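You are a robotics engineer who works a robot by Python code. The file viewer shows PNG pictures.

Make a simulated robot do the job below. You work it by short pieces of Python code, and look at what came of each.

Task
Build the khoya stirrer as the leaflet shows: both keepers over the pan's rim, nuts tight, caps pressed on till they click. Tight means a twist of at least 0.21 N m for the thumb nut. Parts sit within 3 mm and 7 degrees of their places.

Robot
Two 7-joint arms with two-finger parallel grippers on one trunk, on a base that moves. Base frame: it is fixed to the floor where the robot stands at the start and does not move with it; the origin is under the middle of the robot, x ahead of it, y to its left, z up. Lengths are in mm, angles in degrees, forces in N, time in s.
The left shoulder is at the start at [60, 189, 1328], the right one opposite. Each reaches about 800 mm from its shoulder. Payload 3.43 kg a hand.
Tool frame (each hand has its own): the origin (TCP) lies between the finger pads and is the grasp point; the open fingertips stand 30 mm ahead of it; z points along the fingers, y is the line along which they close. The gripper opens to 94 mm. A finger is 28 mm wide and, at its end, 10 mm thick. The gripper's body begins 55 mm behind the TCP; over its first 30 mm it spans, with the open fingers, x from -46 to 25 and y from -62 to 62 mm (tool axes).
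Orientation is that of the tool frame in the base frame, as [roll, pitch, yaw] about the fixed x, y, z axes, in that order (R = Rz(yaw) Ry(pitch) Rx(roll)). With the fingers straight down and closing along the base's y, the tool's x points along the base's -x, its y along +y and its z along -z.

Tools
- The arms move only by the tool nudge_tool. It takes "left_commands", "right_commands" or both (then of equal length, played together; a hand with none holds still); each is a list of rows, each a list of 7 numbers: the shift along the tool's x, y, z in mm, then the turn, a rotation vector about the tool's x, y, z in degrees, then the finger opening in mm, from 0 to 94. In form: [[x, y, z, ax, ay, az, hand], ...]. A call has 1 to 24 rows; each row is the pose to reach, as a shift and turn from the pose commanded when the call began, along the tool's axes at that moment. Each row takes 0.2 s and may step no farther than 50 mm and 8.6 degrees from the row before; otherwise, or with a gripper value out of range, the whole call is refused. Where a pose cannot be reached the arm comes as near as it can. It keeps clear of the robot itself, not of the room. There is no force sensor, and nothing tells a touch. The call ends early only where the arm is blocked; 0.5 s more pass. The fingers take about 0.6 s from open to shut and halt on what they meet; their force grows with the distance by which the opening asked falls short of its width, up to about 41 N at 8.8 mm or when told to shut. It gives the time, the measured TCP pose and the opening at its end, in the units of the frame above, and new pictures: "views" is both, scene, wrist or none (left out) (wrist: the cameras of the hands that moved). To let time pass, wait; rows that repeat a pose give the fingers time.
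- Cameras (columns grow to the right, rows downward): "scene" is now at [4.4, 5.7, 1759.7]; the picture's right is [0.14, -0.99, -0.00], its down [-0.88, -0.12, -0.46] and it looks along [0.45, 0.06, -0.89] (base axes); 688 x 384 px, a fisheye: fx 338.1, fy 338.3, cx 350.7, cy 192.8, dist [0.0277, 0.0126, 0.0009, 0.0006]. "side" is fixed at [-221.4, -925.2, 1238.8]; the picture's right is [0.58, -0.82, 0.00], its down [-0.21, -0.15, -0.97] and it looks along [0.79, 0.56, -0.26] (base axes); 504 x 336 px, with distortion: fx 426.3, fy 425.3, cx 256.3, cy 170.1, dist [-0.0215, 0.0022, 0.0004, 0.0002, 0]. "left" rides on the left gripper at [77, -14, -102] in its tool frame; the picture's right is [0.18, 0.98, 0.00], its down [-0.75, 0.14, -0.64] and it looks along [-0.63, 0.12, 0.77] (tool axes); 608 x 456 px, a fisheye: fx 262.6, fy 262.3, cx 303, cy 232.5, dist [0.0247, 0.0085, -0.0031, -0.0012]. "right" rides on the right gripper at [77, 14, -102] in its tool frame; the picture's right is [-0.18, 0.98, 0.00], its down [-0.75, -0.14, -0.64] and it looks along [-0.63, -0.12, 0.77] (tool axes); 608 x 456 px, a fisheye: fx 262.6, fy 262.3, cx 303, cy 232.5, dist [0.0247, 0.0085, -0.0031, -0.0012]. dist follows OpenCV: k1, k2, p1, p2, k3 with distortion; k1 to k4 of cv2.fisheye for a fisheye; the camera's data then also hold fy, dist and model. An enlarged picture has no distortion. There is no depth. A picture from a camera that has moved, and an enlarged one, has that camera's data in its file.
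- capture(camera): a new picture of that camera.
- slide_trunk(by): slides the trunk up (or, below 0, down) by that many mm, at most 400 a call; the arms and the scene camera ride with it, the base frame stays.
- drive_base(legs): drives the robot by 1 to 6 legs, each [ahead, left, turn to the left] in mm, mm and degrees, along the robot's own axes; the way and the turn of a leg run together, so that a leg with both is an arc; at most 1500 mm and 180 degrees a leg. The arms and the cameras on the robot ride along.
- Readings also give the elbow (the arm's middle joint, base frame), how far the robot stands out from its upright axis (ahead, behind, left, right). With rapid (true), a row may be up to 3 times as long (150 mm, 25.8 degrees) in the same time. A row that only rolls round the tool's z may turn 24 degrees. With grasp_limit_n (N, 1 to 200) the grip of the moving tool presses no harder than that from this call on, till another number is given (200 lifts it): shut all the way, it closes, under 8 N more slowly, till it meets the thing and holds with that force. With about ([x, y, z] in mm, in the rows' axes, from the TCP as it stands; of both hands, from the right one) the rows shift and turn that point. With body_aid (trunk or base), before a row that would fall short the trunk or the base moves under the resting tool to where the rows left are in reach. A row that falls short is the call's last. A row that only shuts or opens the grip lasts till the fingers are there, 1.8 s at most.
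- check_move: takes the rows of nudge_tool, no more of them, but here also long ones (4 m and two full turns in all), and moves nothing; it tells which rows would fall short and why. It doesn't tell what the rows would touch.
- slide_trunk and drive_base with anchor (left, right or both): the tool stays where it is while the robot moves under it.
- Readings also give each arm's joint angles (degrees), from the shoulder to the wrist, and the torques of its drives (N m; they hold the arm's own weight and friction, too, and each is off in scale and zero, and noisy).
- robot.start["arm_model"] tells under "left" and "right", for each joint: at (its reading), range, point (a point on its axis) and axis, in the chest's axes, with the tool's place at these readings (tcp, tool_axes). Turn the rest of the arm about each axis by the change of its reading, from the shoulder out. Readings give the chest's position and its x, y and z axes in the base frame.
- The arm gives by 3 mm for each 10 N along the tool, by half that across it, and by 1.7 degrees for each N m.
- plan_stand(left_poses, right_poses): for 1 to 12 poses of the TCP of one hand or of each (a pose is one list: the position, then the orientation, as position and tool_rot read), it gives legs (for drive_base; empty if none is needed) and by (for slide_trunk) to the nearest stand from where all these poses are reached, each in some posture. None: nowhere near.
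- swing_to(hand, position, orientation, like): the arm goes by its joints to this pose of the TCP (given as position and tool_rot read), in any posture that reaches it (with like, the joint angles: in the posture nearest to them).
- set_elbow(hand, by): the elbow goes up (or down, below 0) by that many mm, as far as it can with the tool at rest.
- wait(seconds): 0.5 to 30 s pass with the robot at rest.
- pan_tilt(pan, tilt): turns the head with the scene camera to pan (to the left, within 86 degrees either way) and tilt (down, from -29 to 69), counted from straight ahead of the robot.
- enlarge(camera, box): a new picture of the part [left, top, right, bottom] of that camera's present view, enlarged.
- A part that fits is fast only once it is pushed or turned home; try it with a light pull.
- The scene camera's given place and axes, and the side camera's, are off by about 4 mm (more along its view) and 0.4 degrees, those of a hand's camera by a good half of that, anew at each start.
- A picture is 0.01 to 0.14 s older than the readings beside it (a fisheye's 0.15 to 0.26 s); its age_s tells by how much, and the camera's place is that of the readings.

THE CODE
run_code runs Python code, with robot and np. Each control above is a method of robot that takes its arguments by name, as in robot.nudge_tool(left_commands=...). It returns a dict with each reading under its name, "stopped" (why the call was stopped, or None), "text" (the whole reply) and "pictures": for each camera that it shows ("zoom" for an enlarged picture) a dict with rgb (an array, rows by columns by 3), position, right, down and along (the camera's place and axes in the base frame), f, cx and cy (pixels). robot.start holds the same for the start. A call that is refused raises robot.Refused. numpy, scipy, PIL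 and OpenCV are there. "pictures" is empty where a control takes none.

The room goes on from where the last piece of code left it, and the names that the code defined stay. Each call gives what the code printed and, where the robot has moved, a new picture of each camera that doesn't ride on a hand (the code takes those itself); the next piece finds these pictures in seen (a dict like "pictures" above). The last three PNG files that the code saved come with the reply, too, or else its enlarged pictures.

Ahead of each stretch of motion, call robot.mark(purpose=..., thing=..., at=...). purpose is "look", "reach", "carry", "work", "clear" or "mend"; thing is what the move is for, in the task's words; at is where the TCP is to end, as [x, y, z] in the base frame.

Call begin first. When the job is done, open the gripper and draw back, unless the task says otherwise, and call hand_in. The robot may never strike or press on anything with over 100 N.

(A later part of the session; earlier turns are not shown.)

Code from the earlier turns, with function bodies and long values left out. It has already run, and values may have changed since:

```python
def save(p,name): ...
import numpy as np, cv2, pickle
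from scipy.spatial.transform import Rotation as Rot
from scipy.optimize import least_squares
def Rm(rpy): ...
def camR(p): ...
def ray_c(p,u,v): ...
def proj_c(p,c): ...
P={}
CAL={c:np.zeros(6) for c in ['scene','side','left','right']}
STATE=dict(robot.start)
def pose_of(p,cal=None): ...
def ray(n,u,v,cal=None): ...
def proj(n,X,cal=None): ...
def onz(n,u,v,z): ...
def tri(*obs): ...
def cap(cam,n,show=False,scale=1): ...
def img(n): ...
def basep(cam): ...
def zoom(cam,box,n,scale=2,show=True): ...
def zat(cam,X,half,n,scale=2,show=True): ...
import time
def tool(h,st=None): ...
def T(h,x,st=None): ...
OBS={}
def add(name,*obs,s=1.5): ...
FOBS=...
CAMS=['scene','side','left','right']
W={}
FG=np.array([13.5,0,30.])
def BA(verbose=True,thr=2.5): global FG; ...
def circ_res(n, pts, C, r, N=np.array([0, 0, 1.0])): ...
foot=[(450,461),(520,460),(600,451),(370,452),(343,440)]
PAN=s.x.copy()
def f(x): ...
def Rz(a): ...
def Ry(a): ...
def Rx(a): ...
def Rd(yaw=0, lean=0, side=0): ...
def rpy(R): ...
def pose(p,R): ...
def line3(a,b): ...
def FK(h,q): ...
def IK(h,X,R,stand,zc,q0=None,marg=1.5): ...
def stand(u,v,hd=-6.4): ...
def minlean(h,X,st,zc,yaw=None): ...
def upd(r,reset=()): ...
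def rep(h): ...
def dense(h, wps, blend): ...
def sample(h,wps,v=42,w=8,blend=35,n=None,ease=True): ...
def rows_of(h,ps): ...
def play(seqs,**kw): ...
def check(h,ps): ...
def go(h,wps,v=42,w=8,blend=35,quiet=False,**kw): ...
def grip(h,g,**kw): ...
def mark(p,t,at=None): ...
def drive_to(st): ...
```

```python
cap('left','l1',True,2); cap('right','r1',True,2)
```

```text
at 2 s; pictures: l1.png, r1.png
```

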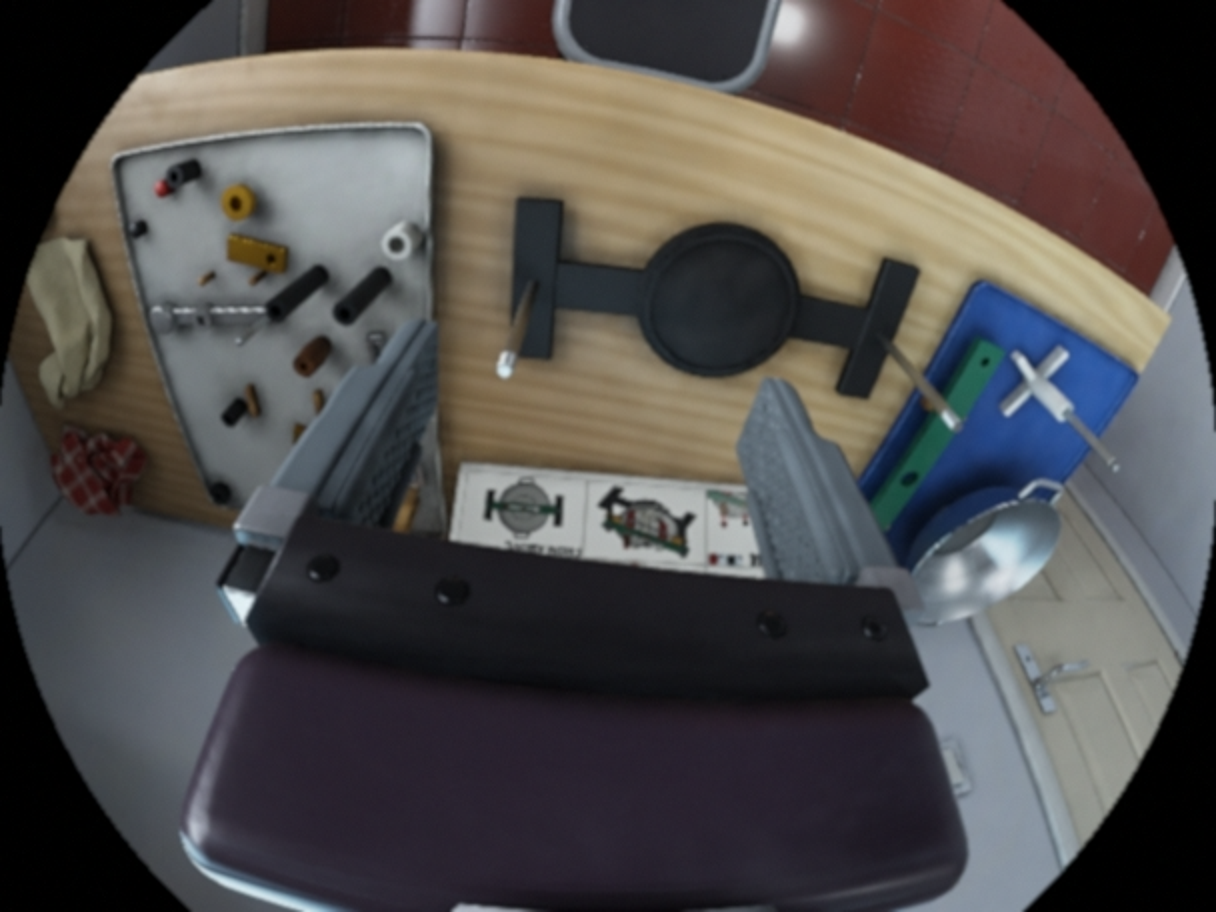

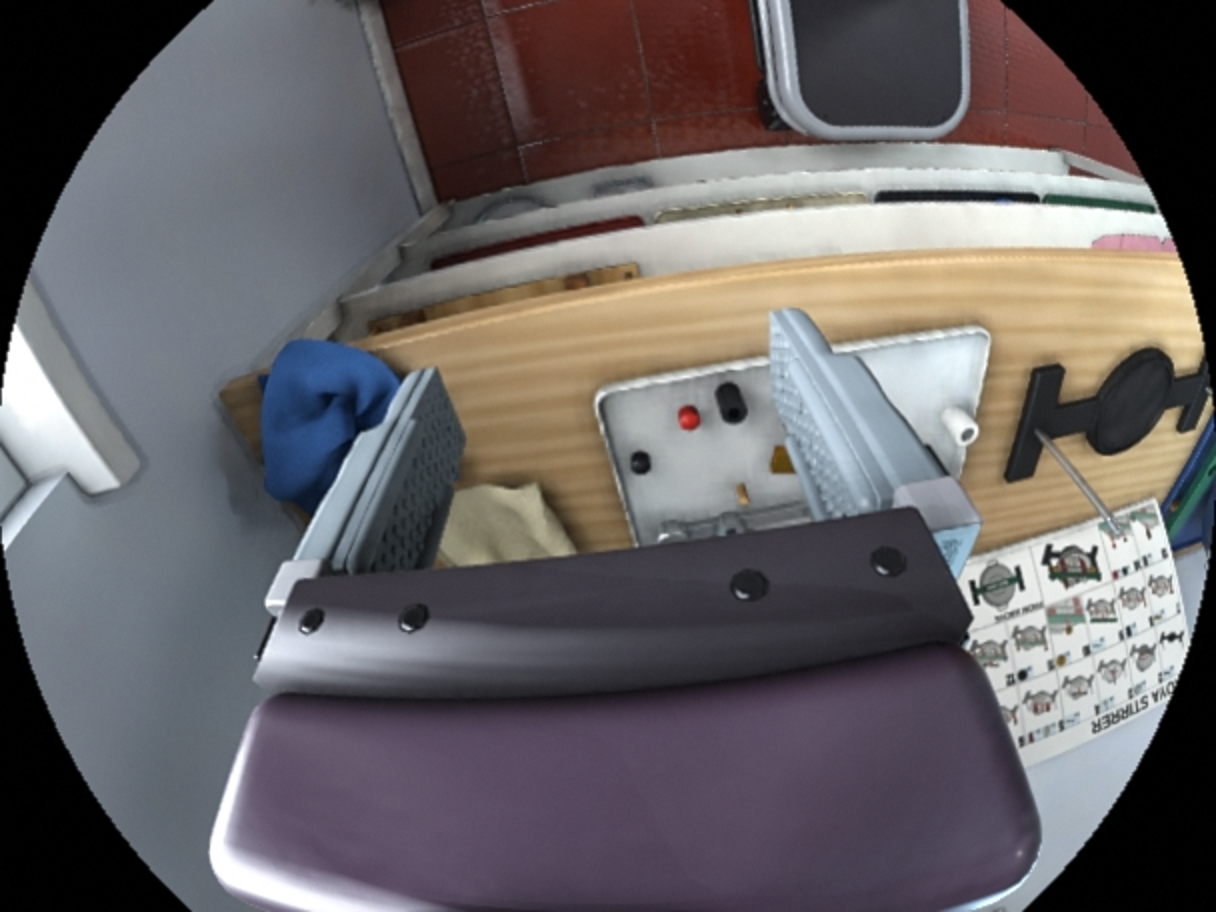

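```python
NOISE={}
def rv(w): return Rot.from_rotvec(w,degrees=True).as_matrix()
def pivot(p): return np.array(p['position'],float) if p['cam'] in('scene','side') else np.array(p['state'][p['cam']+'_position'],float)
def pose_of(p,cal=None):
    cal=(cal or CAL)[p['cam']]; R0=p['R0']
    o=np.array(p['position'],float)+R0@cal[:3]; R=R0@rv(cal[3:])@R0.T@camR(p)
    nz=NOISE.get((p['cam'],p['state']['time']))
    if nz is not None:
        c=pivot(p); Q=rv(nz[3:]); o=c+nz[:3]+Q@(o-c); R=Q@R
    return o,R
def toolc(h,st=None):
    st=st or STATE; o,R=tool(h,st); nz=NOISE.get((h,st['time']))
    return (o,R) if nz is None else (o+nz[:3],rv(nz[3:])@R)
def T(h,x,st=None):
    o,R=toolc(h,st); return o+np.array(x,float)@R.T
TOBS={}  # points fixed in a hand: name -> (hand,[obs])
FIX={}   # priors on world points: name -> (X,sigma)
SIGN={'scene':(.6,.08),'left':(.5,.1),'right':(.5,.1)}
def BA(verbose=True,thr=2.5,show=None):
    global FG
    names=[n for n in OBS if len(OBS[n])>=2 or n in FIX]; tn=list(TOBS)
    L=[]
    for i,n in enumerate(names):
        for pic,u,v,s in OBS[n]: L.append((pic,u,v,s,0,i,None,None,n))
    for pic,h,sx,sy,u,v,s in FOBS: L.append((pic,u,v,s,1,0,h,(sx,sy),'f'+h))
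    for i,n in enumerate(tn):
        for o in TOBS[n][1]: L.append((o[0],o[1],o[2],o[3] if len(o)>3 else 1.5,2,i,TOBS[n][0],None,n))
    keys=[]
    def key(c,t):
        if c=='side': return -1
        if (c,t) not in keys: keys.append((c,t))
        return keys.index((c,t))
    N=len(L); ci=np.zeros(N,int);ki=ci.copy();hi=ci.copy()-1;kind=ci.copy();pi=ci.copy()
    O=np.zeros((N,3));R0=np.zeros((N,3,3));PV=O.copy();Dd=O.copy();HO=O.copy();HR=R0.copy();SX=O.copy();HW=O.copy();SA=np.zeros(N);FL=SA.copy()
    for j,(pic,u,v,s,kd,i,h,sg,n) in enumerate(L):
        p=P[pic];ci[j]=CAMS.index(p['cam']);ki[j]=key(p['cam'],p['state']['time']);kind[j]=kd;pi[j]=i
        O[j]=p['position'];R0[j]=p['R0'];PV[j]=pivot(p);sc=p['scale']
        f=lambda u,v: p['R0'].T@camR(p)@ray_c(p,(u+.5)/sc-.5,(v+.5)/sc-.5)
        Dd[j]=f(u,v);SA[j]=s*.5*(np.linalg.norm(f(u+1,v)-Dd[j])+np.linalg.norm(f(u,v+1)-Dd[j]));FL[j]=.15
        if h:
            hi[j]=key(h,p['state']['time']);HO[j],HR[j]=tool(h,p['state'])
            if sg: SX[j]=[sg[0],sg[1],1];HW[j]=[0,sg[1]*p['state'][h+'_grip_width']/2,0]
    E1=np.cross([0,1,0],Dd);E1/=np.linalg.norm(E1,axis=1)[:,None];E2=np.cross(Dd,E1)
    nk=len(keys);a=27;b=a+6*nk;c=b+3*len(names)
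    def tinit(n):
        h,ob=TOBS[n];A=np.zeros((3,3));bb=np.zeros(3)
        for o in ob:
            oo,d=ray(*o[:3]);to,tR=toolc(h,P[o[0]]['state']);oo=tR.T@(oo-to);d=tR.T@d;M=np.eye(3)-np.outer(d,d);A+=M;bb+=M@oo
        return np.linalg.lstsq(A,bb,rcond=None)[0]
    x0=np.concatenate([CAL[q] for q in CAMS]+[FG]+[NOISE.get(k,np.zeros(6)) for k in keys]+[FIX[n][0] if n in FIX else tri(*[o[:3] for o in OBS[n]])[0] for n in names]+[tinit(n) for n in tn])
    sig=np.r_[[3,3,5,.35,.35,.35]*2,[2,2,3,.2,.2,.2]*2,[.7]*3,np.concatenate([[SIGN[k[0]][0]]*3+[SIGN[k[0]][1]]*3 for k in keys])]
    mu=np.zeros(b);mu[24:27]=[13.5,0,30]
    mv=lambda R,x: np.einsum('nij,nj->ni',R,x); mtv=lambda R,x: np.einsum('nji,nj->ni',R,x)
    def res(x,full=False):
        cal=x[:24].reshape(4,6);nz=np.vstack([x[a:b].reshape(-1,6),np.zeros(6)]);Wp=x[b:c].reshape(-1,3);Tp=np.vstack([x[c:].reshape(-1,3),np.zeros(3)])
        RC=rv(cal[:,3:]);RN=rv(nz[:,3:])
        loc=np.where((kind==1)[:,None],SX*x[24:27]+HW,Tp[np.where(kind==2,pi,-1)])
        X=np.where((kind==0)[:,None],Wp[np.where(kind==0,pi,0)],HO+nz[hi,:3]+mv(RN[hi],mv(HR,loc)))
        Y=PV+mtv(RN[ki],X-PV-nz[ki,:3]);Y=mtv(RC[ci],mtv(R0,Y-O)-cal[ci,:3]);d=np.linalg.norm(Y,axis=1)
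        e=np.stack([(Y*E1).sum(1),(Y*E2).sum(1)],1);ss=np.hypot(SA*d,FL)
        if full: return e,ss
        return np.concatenate([(x[:b]-mu)/sig,(e/ss[:,None]).ravel()]+[(Wp[names.index(n)]-FIX[n][0])/FIX[n][1] for n in FIX if n in names])
    x=x0
    for it in range(6):
        r=res(x);J=np.stack([(res(x+1e-4*np.eye(1,len(x),i)[0])-r)/1e-4 for i in range(len(x))],1)
        w=1/np.sqrt(1+(r/2)**2);w[:b]=1;H=J.T@(J*w[:,None])+1e-8*np.eye(len(x));dx=-np.linalg.solve(H,J.T@(w*r));x=x+dx
        if np.abs(dx).max()<.01: break
    C=np.linalg.inv(H);sd=np.sqrt(np.diag(C));BA.C=C;BA.idx={n:b+3*i for i,n in enumerate(names)}
    for i,q in enumerate(CAMS):
        CAL[q]=x[6*i:6*i+6].copy()
        if verbose: print(q,CAL[q],'+-',sd[6*i:6*i+6])
    FG=x[24:27].copy()
    for i,k in enumerate(keys): NOISE[k]=x[a+6*i:a+6*i+6].copy()
    for i,n in enumerate(names): W[n]=x[b+3*i:b+3*i+3].copy()
    for i,n in enumerate(tn): W[n]=x[c+3*i:c+3*i+3].copy()
    if verbose: print('FG',FG,'rms',np.sqrt(np.mean(res(x)**2)))
    for i,n in enumerate(names+tn):
        if (show is None and verbose) or (show and n in show): print(n,W[n],'+-',sd[b+3*i:b+3*i+3])
    for k in keys:
        if k[1]==STATE['time'] or (verbose and show is None): print('  noise',k,NOISE[k])
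    e,ss=res(x,True)
    for j in range(N):
        if np.linalg.norm(e[j])/ss[j]>thr: print('  out',L[j][8],L[j][0],e[j],round(ss[j],2))
zat('left',W['studR']-[0,0,20],45,'l1R'); zat('left',W['studL']-[0,0,30],45,'l1L'); zat('left',W['slv2']-[20,0,40],50,'l1r')
for n in('l1R','l1L','l1r'): print(n,[(k,proj(n,W[k]).round()) for k in W if 0<proj(n,W[k]).min() and proj(n,W[k]).max()<1216])
```

```text
l1R [('studR', array([608., 747.]))]
l1L [('studL', array([621., 750.])), ('br_c', array([ 318., 1002.])), ('br_n', array([825., 414.]))]
l1r [('bush', array([339., 325.])), ('slv1', array([999., 912.])), ('slv2', array([665., 869.])), ('white', array([1191.,  656.])), ('crank', array([239., 866.])), ('crankpin', array([482., 986.])), ('grip', array([ 826., 1113.])), ('k1', array([604., 641.]))]
at 2 s; pictures: l1R.png, l1L.png, l1r.png
```

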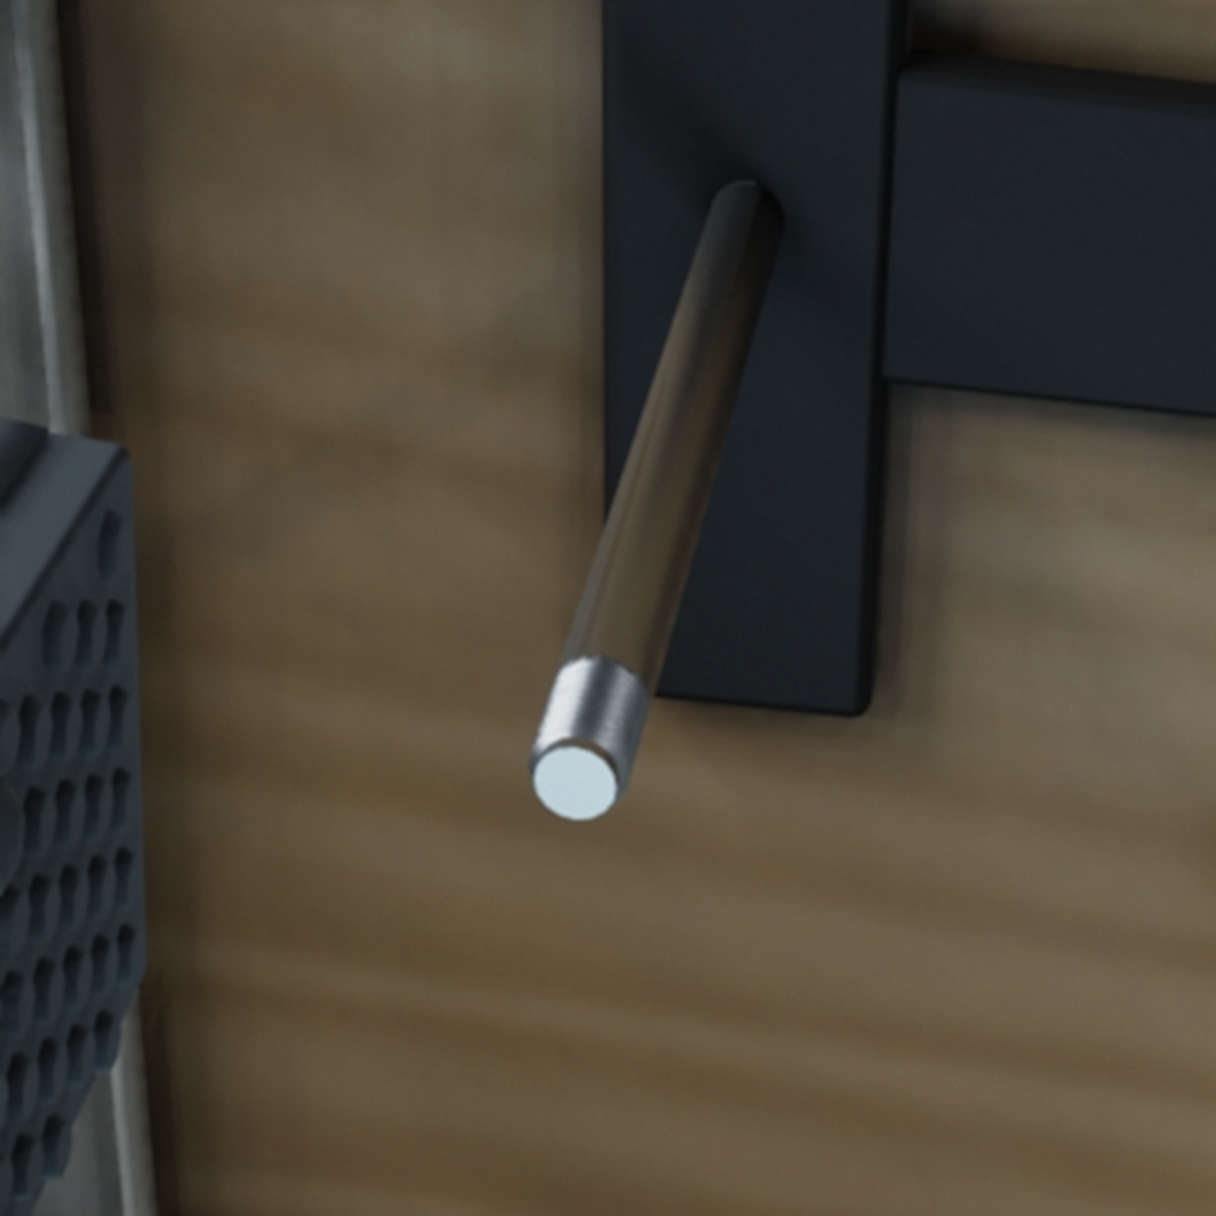

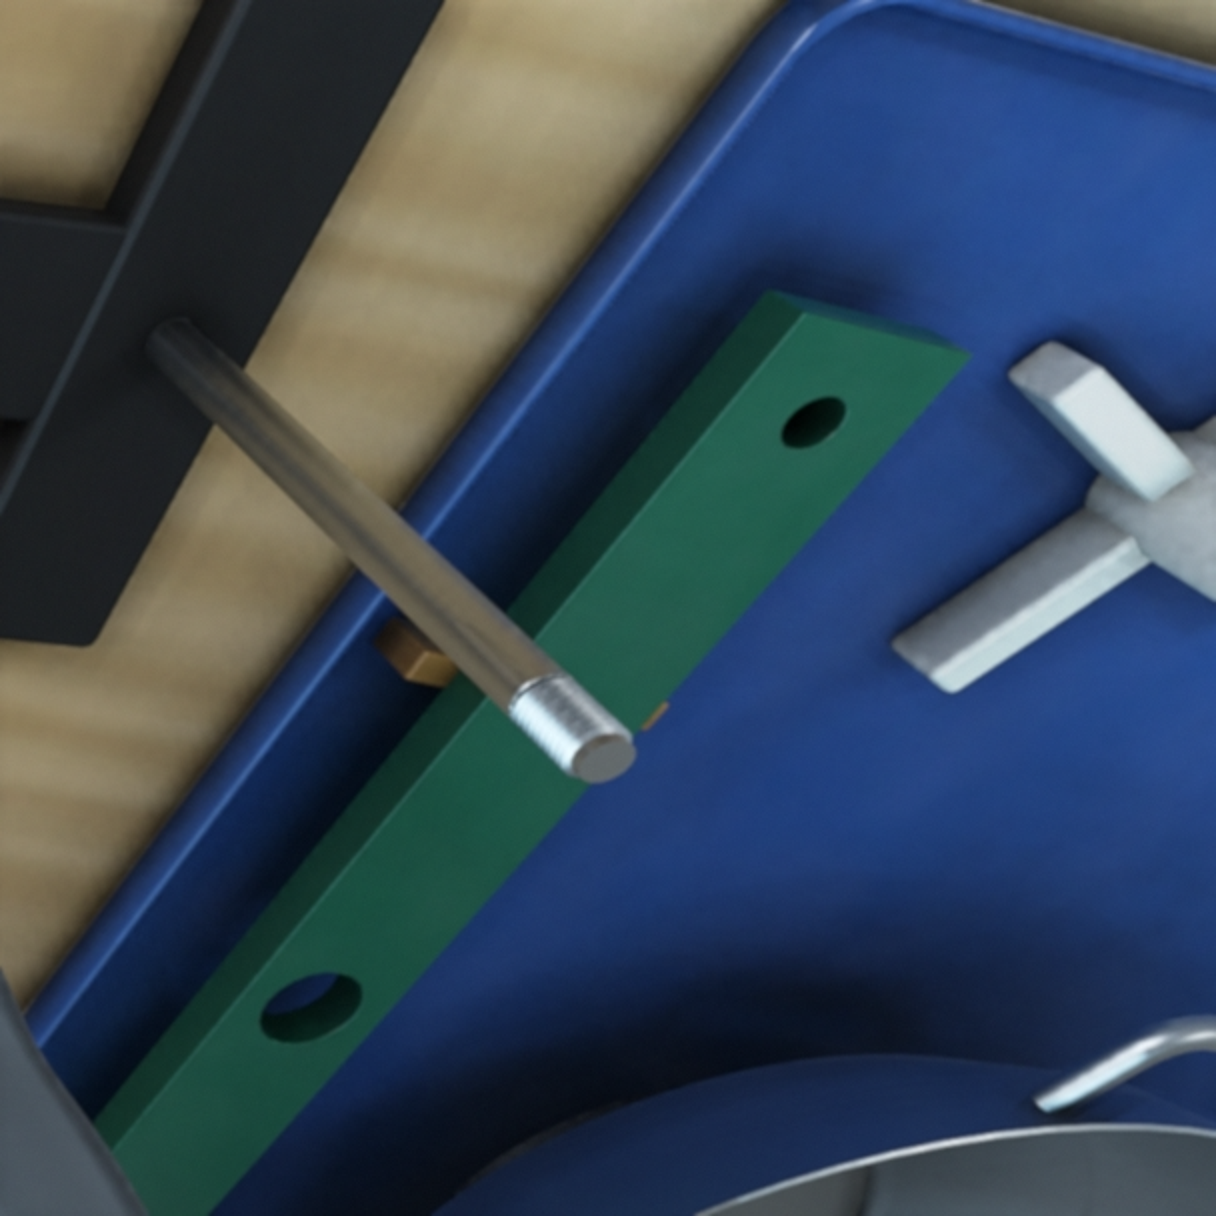

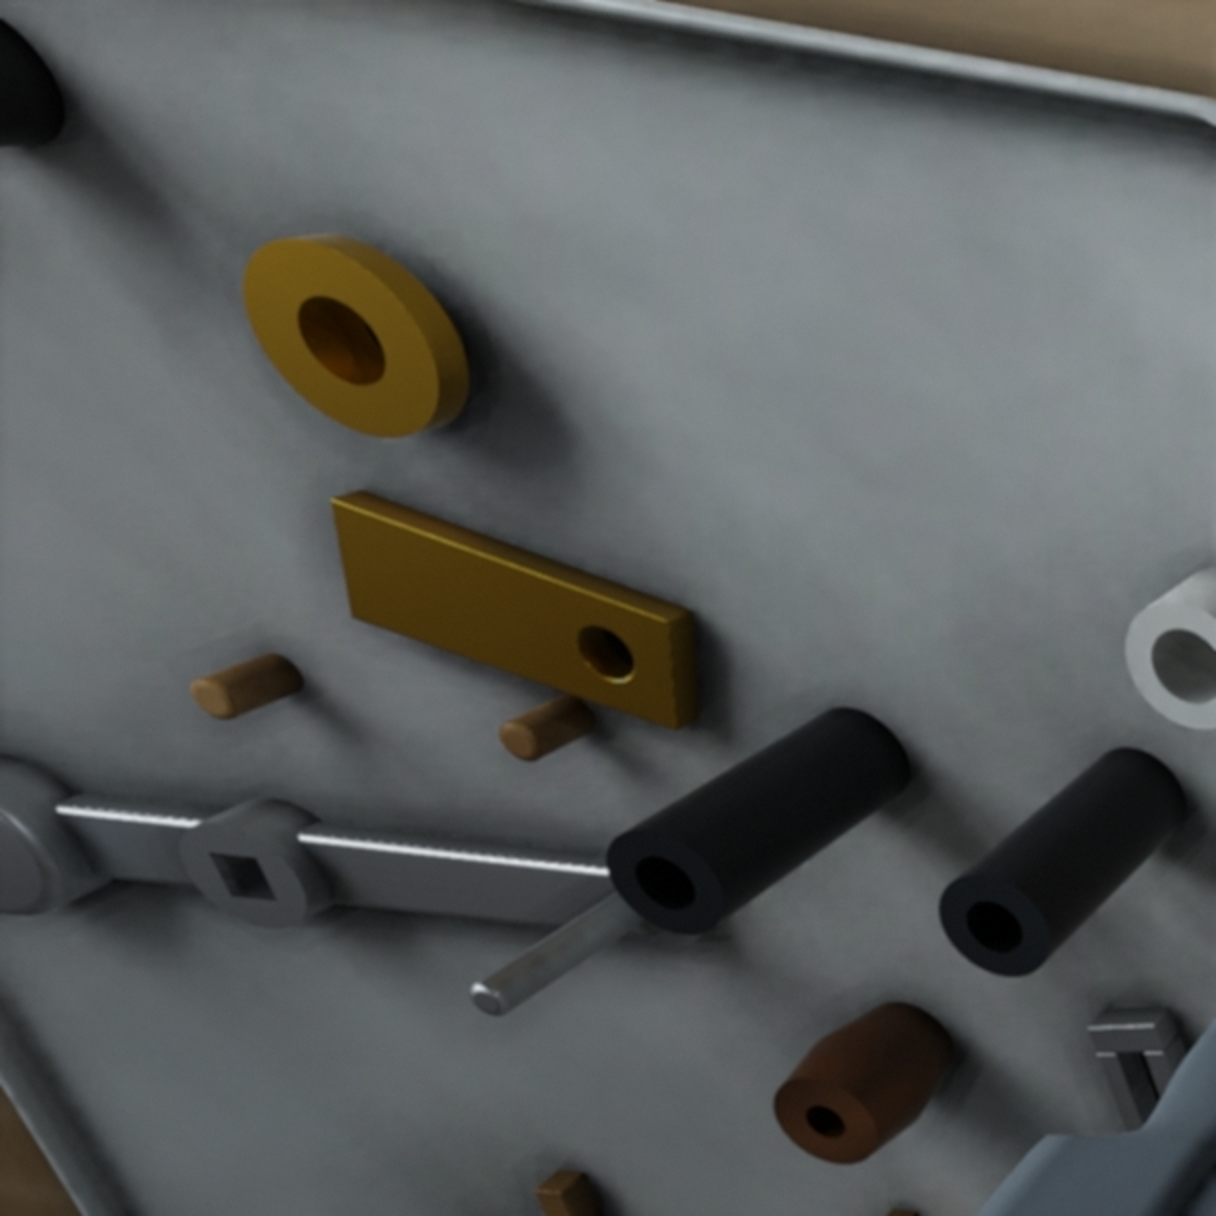

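```python
add('studR',('l1R',575,783),('h1b',1267,537),('s1b',624,53))
add('studL',('l1L',602,758),('s1pan',384,138))
add('br_c',('l1L',311,1007),('s1pan',623,462)); add('br_n',('l1L',813,422),('s1pan',121,566))
OBS['br_n']=[o for o in OBS['br_n'] if o[0]!='r0l']
for k,a,b in (('bush',(342,340),(699,1096)),('slv1',(994,926),(261,713)),('slv2',(666,881),(498,732)),('white',(1190,666),(118,913)),('crank',(241,876),(895,736)),('crankpin',(486,999),(674,644)),('grip',(825,1121),(446,561)),('k1',(606,654),(571,911))):
    add(k,('l1r',*a),('h1r',*b))
add('sp1',('h1r',960,1217),('r1',733,412));add('sp2',('h1r',822,378));add('k2',('h1r',511,300));add('nut1',('h1r',590,77));add('nut2',('h1r',981,51));add('white',('r1',967,434))
FOBS+=[('s1rf','right',1,1,210,423,2),('s1rf','right',-1,1,314,393,2),('s1rf','right',1,-1,714,531,2),('s1lf','left',1,1,293,477,2),('s1lf','left',-1,1,409,470,2),('s1lf','left',1,-1,614,500,3),('h1b','left',1,1,936,556,2)]
t0=time.time();BA();print(time.time()-t0)
zoom('left',[445,225,545,320],'l1pan')
```

```text
scene [-2.09  1.7  -7.45  0.55 -0.07 -0.02] +- [1.38 1.5  1.83 0.12 0.12 0.09]
side [-4.12  0.19 -1.52 -0.23 -0.11  0.33] +- [0.9  1.09 1.52 0.08 0.07 0.08]
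left [ 2.92 -0.76 -2.32 -0.04 -0.01 -0.06] +- [0.32 0.52 0.69 0.12 0.09 0.07]
right [-0.16 -1.54  0.13 -0.04  0.1   0.04] +- [0.4  0.57 0.85 0.13 0.12 0.1 ]
FG [13.91  1.38 30.  ] rms 0.6295076814218711
studL [ 560.23   44.56 1024.43] +- [0.82 0.73 0.98]
studR [ 543.84 -287.29 1025.7 ] +- [0.65 0.49 0.98]
br_c [726.11 149.71 888.64] +- [1.58 1.36 1.39]
br_n [561.13 174.13 889.65] +- [1.15 1.24 1.24]
bush [ 454.65 -560.67  882.06] +- [0.88 0.67 1.11]
sp1 [ 416.81 -620.26  892.97] +- [0.92 0.69 1.15]
slv1 [ 541.12 -430.01  945.51] +- [0.84 0.68 1.19]
slv2 [ 536.21 -494.45  945.92] +- [0.84 0.73 1.17]
white [ 502.18 -399.42  893.29] +- [0.84 0.65 1.18]
crank [ 570.47 -643.21  880.  ] +- [1.05 0.92 1.32]
crankpin [ 574.44 -558.46  927.76] +- [0.95 0.82 1.24]
grip [ 611.5  -505.82  908.71] +- [1.02 0.82 1.32]
nut1 [ 813.96 -597.04  880.9 ] +- [1.69 1.11 1.76]
nut2 [ 828.28 -730.47  880.21] +- [1.81 1.27 1.85]
sp2 [ 689.13 -641.69  892.35] +- [1.36 1.02 1.56]
k1 [ 514.89 -539.74  871.97] +- [0.94 0.79 1.24]
k2 [ 730.39 -559.64  871.39] +- [1.46 0.99 1.64]
arm [ 694.52 -433.97  873.26] +- [1.46 0.95 1.57]
  noise ('scene', 0.0) [-0.13  0.04  0.24 -0.02 -0.02 -0.  ]
  noise ('left', 0.0) [ 0.44 -0.36  0.26  0.    0.02  0.08]
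  noise ('right', 0.0) [-0.04 -0.1   0.31 -0.03  0.03 -0.07]
  noise ('left', 2.0) [-0.63  0.46 -0.52 -0.04 -0.02 -0.1 ]
  noise ('scene', 2.0) [ 0.02  0.03 -0.18  0.03 -0.02  0.01]
  noise ('right', 2.0) [ 0.4  -0.13 -0.1   0.06 -0.05  0.03]
  out studR l0f1 [1.43 0.22] 0.49
  out sp1 r1 [3.28 0.85] 1.21
0.18819904327392578
at 2 s; pictures: l1pan.png
```

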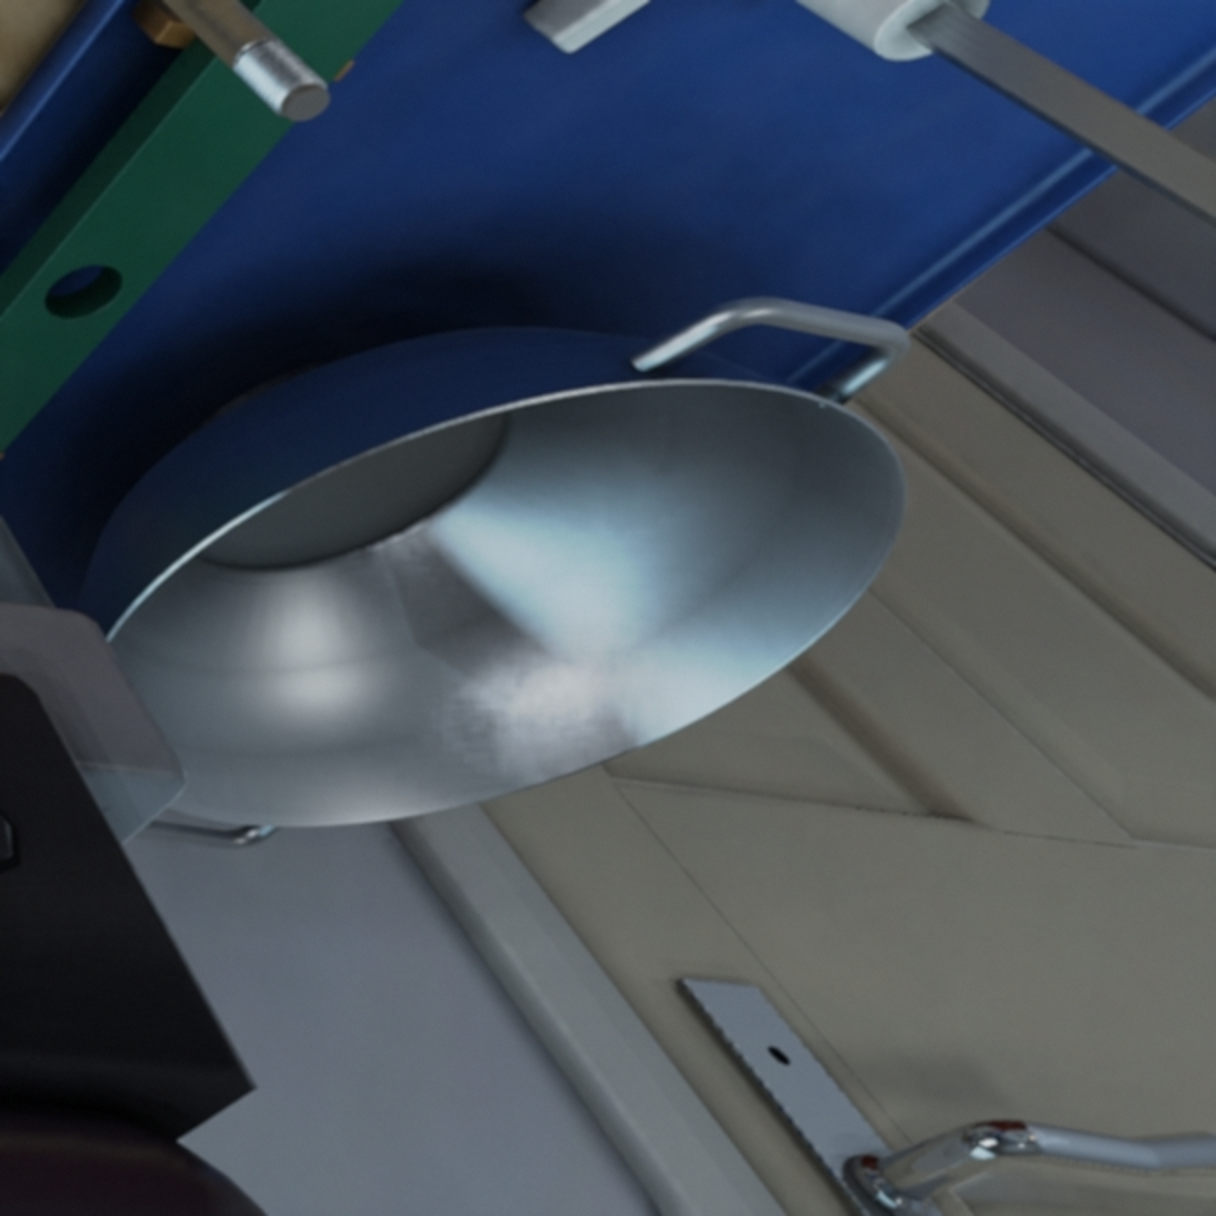

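```python
rim2=[(110,637),(170,570),(280,495),(400,440),(520,401),(650,382),(760,386),(850,408),(893,450),(903,500),(870,580),(800,655),(700,720),(560,778),(430,814),(310,826)]
rim=[(123,203),(160,233),(250,249),(340,253),(450,253),(600,246),(780,217),(860,191),(883,168),(860,145),(780,126),(570,117),(400,127),(300,137),(200,158),(140,183)]
def f(x): return np.r_[circ_res('s1pan',rim,x[:3],x[3]),circ_res('l1pan',rim2,x[:3],x[3])]
s=least_squares(f,PAN[:4]);print(s.x,s.fun.round(0));PAN=s.x.copy()
def f(x): return circ_res('s1pan',foot,np.array([PAN[0],PAN[1],x[0]]),x[1])
s=least_squares(f,[862,62]);print('foot',s.x,s.fun)
def f(x): return circ_res('l1pan',[(210,560),(280,569),(360,548),(440,512),(495,462),(507,425)],np.array([PAN[0],PAN[1],x[0]]),x[1])
s=least_squares(f,[870,60]);print('floor',s.x,s.fun)
sil=[(880,185),(874,215),(866,250),(852,275),(835,300),(800,338),(760,366),(720,390),(210,345),(175,310),(270,390),(340,420),(130,225)]
zs=np.arange(868,947,6.)
for q in sil:
    print(q,np.array([np.linalg.norm(onz('s1pan',*q,z)[:2]-PAN[:2]) for z in zs]).round(0))
print(zs)
h1=tri(('s1pan',254,275),('l1pan',637,365));h2=tri(('s1pan',140,246),('l1pan',835,396));print(h1,h2)
m=(h1[0]+h2[0])/2-PAN[:3];print('handle az',np.degrees(np.arctan2(-m[1],-m[0])),np.degrees(np.arctan2((h2[0]-h1[0])[0],(h2[0]-h1[0])[1])))
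ring=[(419,740),(450,635),(530,572),(630,555),(740,583),(815,660),(837,750),(810,850),(730,918),(620,935),(510,900),(440,825)]
ring2=[(95,428),(130,396),(200,375),(310,366),(400,375),(461,400),(430,440),(350,463),(240,474),(140,464)]
def f(x): return np.r_[circ_res('h1b',ring,x[:3],x[3]),circ_res('s1b',ring2,x[:3],x[3])]
s=least_squares(f,[548,-120,878,63]);print('seat',s.x,s.fun.round(0)); print((W['studL']+W['studR'])/2)
def f(x): return circ_res('h1b',[(630,565),(540,581),(720,585),(790,636),(470,628)],np.array([s.x[0],s.x[1],x[0]]),s.x[3])
print('seat floor',least_squares(f,[875]).x)
```

```text
[831.74 316.34 942.27 127.01] [-5.  0.  1. -1. -2.  0. -1. -1. -2. -1. -1. -1. -2.  1.  0. -3. -0.  1.  1.  1.  3.  1. -1.  3.  0. -2. -0.  4.  4.  2.  2. -0.]
foot [859.28  63.41] [ 0.22 -0.03 -0.79  0.84 -0.26]
floor [865.25  59.19] [-2.14  0.3  -2.96  0.66  2.7   0.34]
(880, 185) [383. 353. 323. 294. 265. 237. 211. 186. 163. 145. 131. 125. 127. 137.]
(874, 215) [320. 292. 264. 237. 211. 186. 164. 145. 131. 123. 123. 131. 144. 163.]
(866, 250) [253. 227. 203. 179. 158. 140. 127. 120. 120. 127. 141. 159. 180. 203.]
(852, 275) [209. 186. 164. 144. 128. 118. 114. 117. 127. 143. 162. 184. 208. 232.]
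(835, 300) [169. 148. 130. 117. 109. 108. 115. 127. 145. 165. 187. 211. 236. 262.]
(800, 338) [115. 102.  95.  96. 104. 118. 137. 157. 180. 204. 228. 253. 279. 305.]
(760, 366) [ 84.  81.  86.  99. 117. 137. 160. 183. 207. 232. 257. 283. 308. 334.]
(720, 390) [ 68.  77.  93. 113. 135. 158. 182. 207. 232. 257. 282. 307. 333. 359.]
(210, 345) [152. 133. 117. 106. 102. 105. 116. 132. 151. 173. 196. 221. 246. 272.]
(175, 310) [213. 188. 166. 146. 129. 117. 112. 114. 124. 139. 158. 180. 203. 228.]
(270, 390) [ 89.  84.  87.  97. 113. 133. 154. 177. 201. 226. 251. 277. 302. 328.]
(340, 420) [ 66.  79.  97. 119. 141. 165. 189. 214. 239. 264. 289. 315. 340. 366.]
(130, 225) [380. 350. 320. 291. 262. 234. 208. 183. 161. 142. 130. 124. 126. 137.]
[868. 874. 880. 886. 892. 898. 904. 910. 916. 922. 928. 934. 940. 946.]
(array([707.75, 296.12, 933.38]), array([0.58, 0.58])) (array([716.77, 367.17, 933.62]), array([1.73, 1.73]))
handle az -7.296854242175379 7.2403673317270005
seat [ 553.83 -121.13  874.42   63.86] [-2.  5.  5.  1.  2.  0. -1.  5.  5. -2. -3. -4.  3. -0. -2. -5. -8. -6. -5. -5. -3.  1.]
[ 552.04 -121.36 1025.07]
seat floor [868.77]
at 2 s; pictures: none, as the robot has not moved
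```

```python
def ev(a): return np.array([np.cos(np.radians(a)),np.sin(np.radians(a)),0])
Z=np.array([0,0,1.])
az=34.7; Rg=Rd(az-90,0,15); rimpt=PAN[:3]-126*ev(az); Gp=rimpt-6*Rg[:,2]
pre=Gp-60*Rg[:,2]
wps=[([640,130,1150],Rd(-40,0,10),60),(pre+[-5,-5,45],Rg,44),(pre,Rg,44)]
ps=sample('left',wps,blend=120);print(len(ps),check('left',ps+[(Gp,Rg,44)])['text'])
mark('reach','pan',Gp)
play({'left':ps});rep('left')
cap('left','l2',True,2)
zat('side',rimpt+[0,0,15],50,'s2')
```

```text
16 every row is in reach
left t=6.3 pos [ 712.6  237.4 1004.5] rot [164.9, 0.1, 124.7] grip 44.3 err [-1.5   2.51 -1.52] [-0.03 -0.14  0.  ] stopped None
   q [25.4, 64.7, 7.8, 73.8, -11.9, 19.4, -63.4] tq [-0.19, -12.94, -10.65, -3.79, -0.13, -0.17, 0.08] chest [131.2, -129.1, 1327.7]
at 6 s; pictures: scene, side, l2.png, s2.png
```

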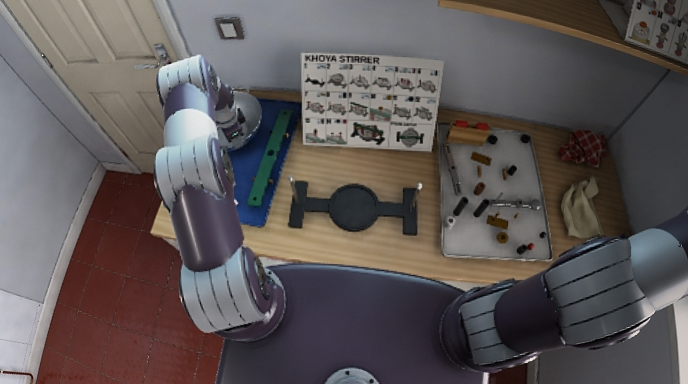

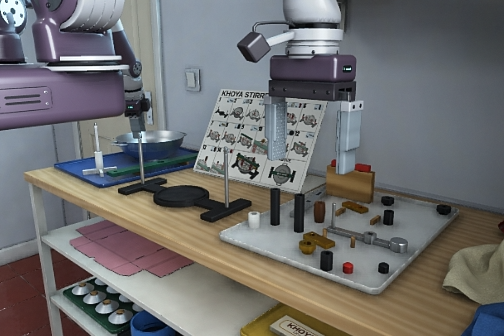

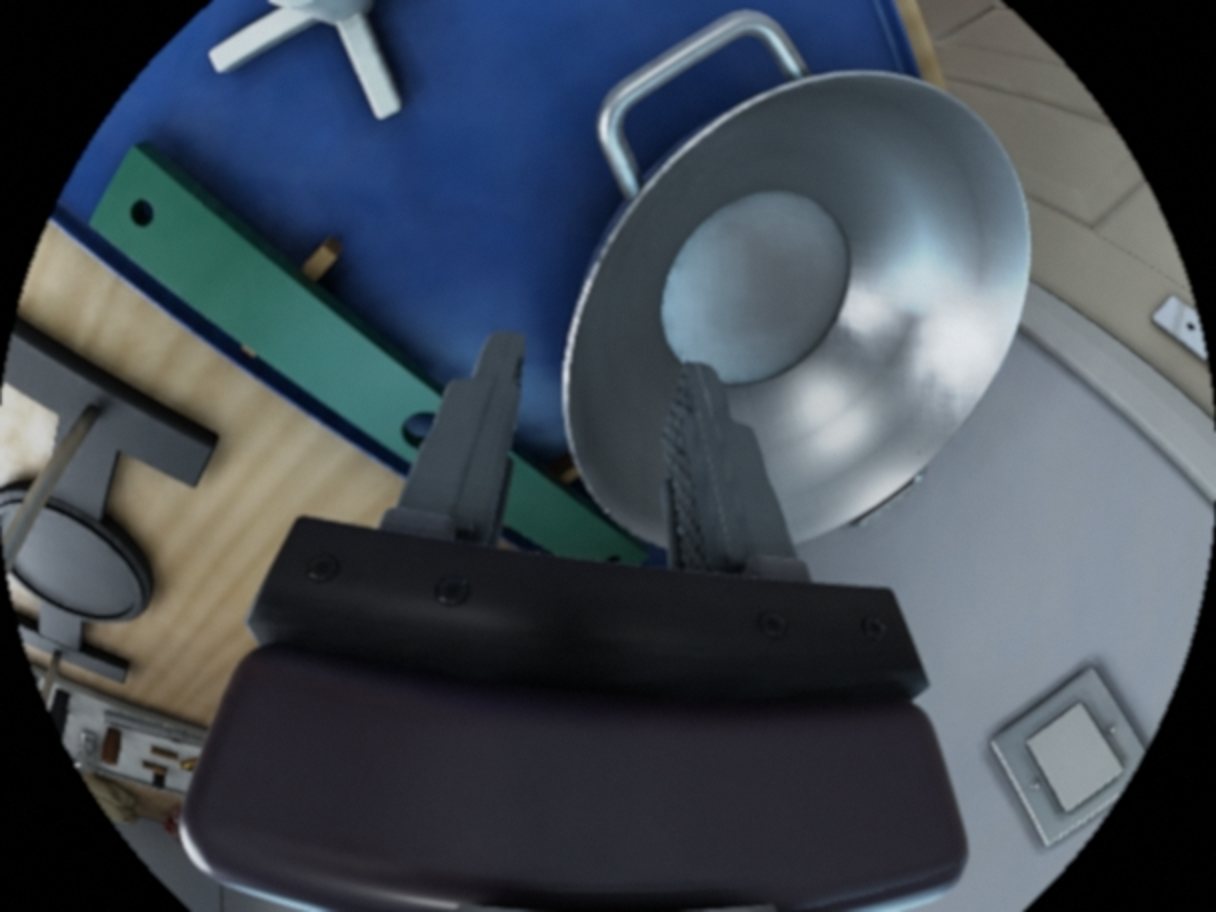

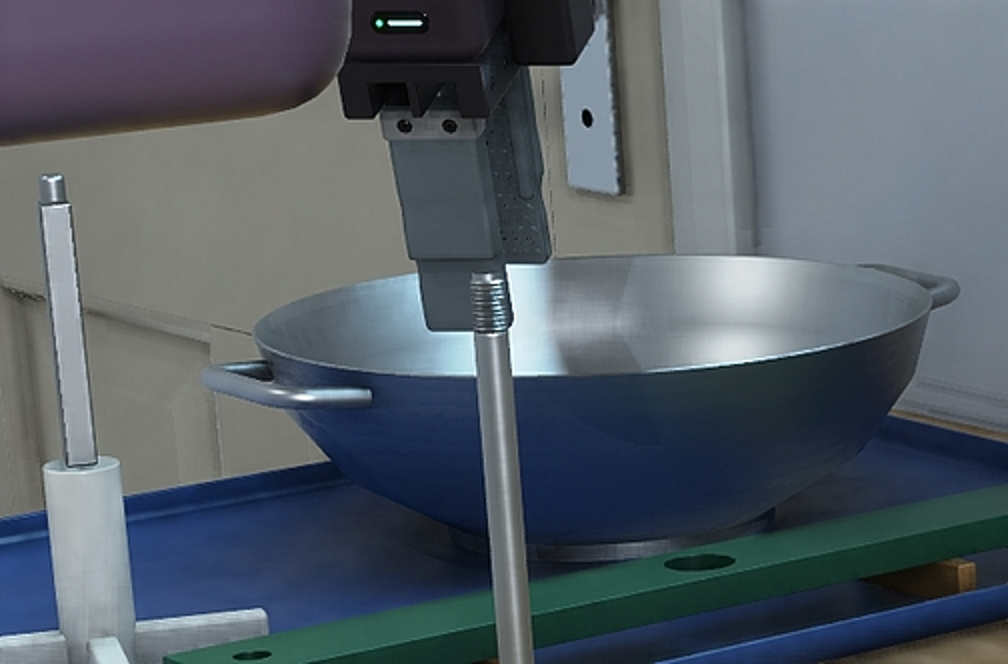

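```python
rim3=[(562,385),(572,320),(600,255),(650,182),(720,118),(800,79),(880,71),(960,103),(1015,178),(1031,260),(1010,350),(960,430),(900,490),(580,470),(620,520)]
def f(x): return np.r_[circ_res('s1pan',rim,x[:3],x[3])/2,circ_res('l1pan',rim2,x[:3],x[3])/3,circ_res('l2',rim3,x[:3],x[3])]
s=least_squares(f,PAN[:4]);print(s.x,s.fun.round(0))
print(proj('l2',W['br_n']),proj('s2',T('left',[[14,23.5,30],[-14,23.5,30],[14,-23.5,30],[-14,-23.5,30]])))
zoom('scene',[300,55,375,125],'a');zoom('scene',[370,55,445,125],'b');zoom('scene',[345,100,430,155],'c')
```

```text
[827.53 309.04 945.02 127.2 ] [-2.  2.  2.  1.  1.  2.  1. -0. -3. -4. -3. -3. -3. -1. -2. -2. -3. -2. -2. -2. -1. -1. -2.  0.  0.  0.  1.  2.  2.  1.  1.  0.  3.  3.  0. -1. -0.  0.  0.
 -2. -2.  3.  4.  3.  4.  0. -1.]
[150.68 205.36] [[462.23 259.97]
 [541.1  259.5 ]
 [428.01 318.26]
 [509.09 317.79]]
at 6 s; pictures: a.png, b.png, c.png
```

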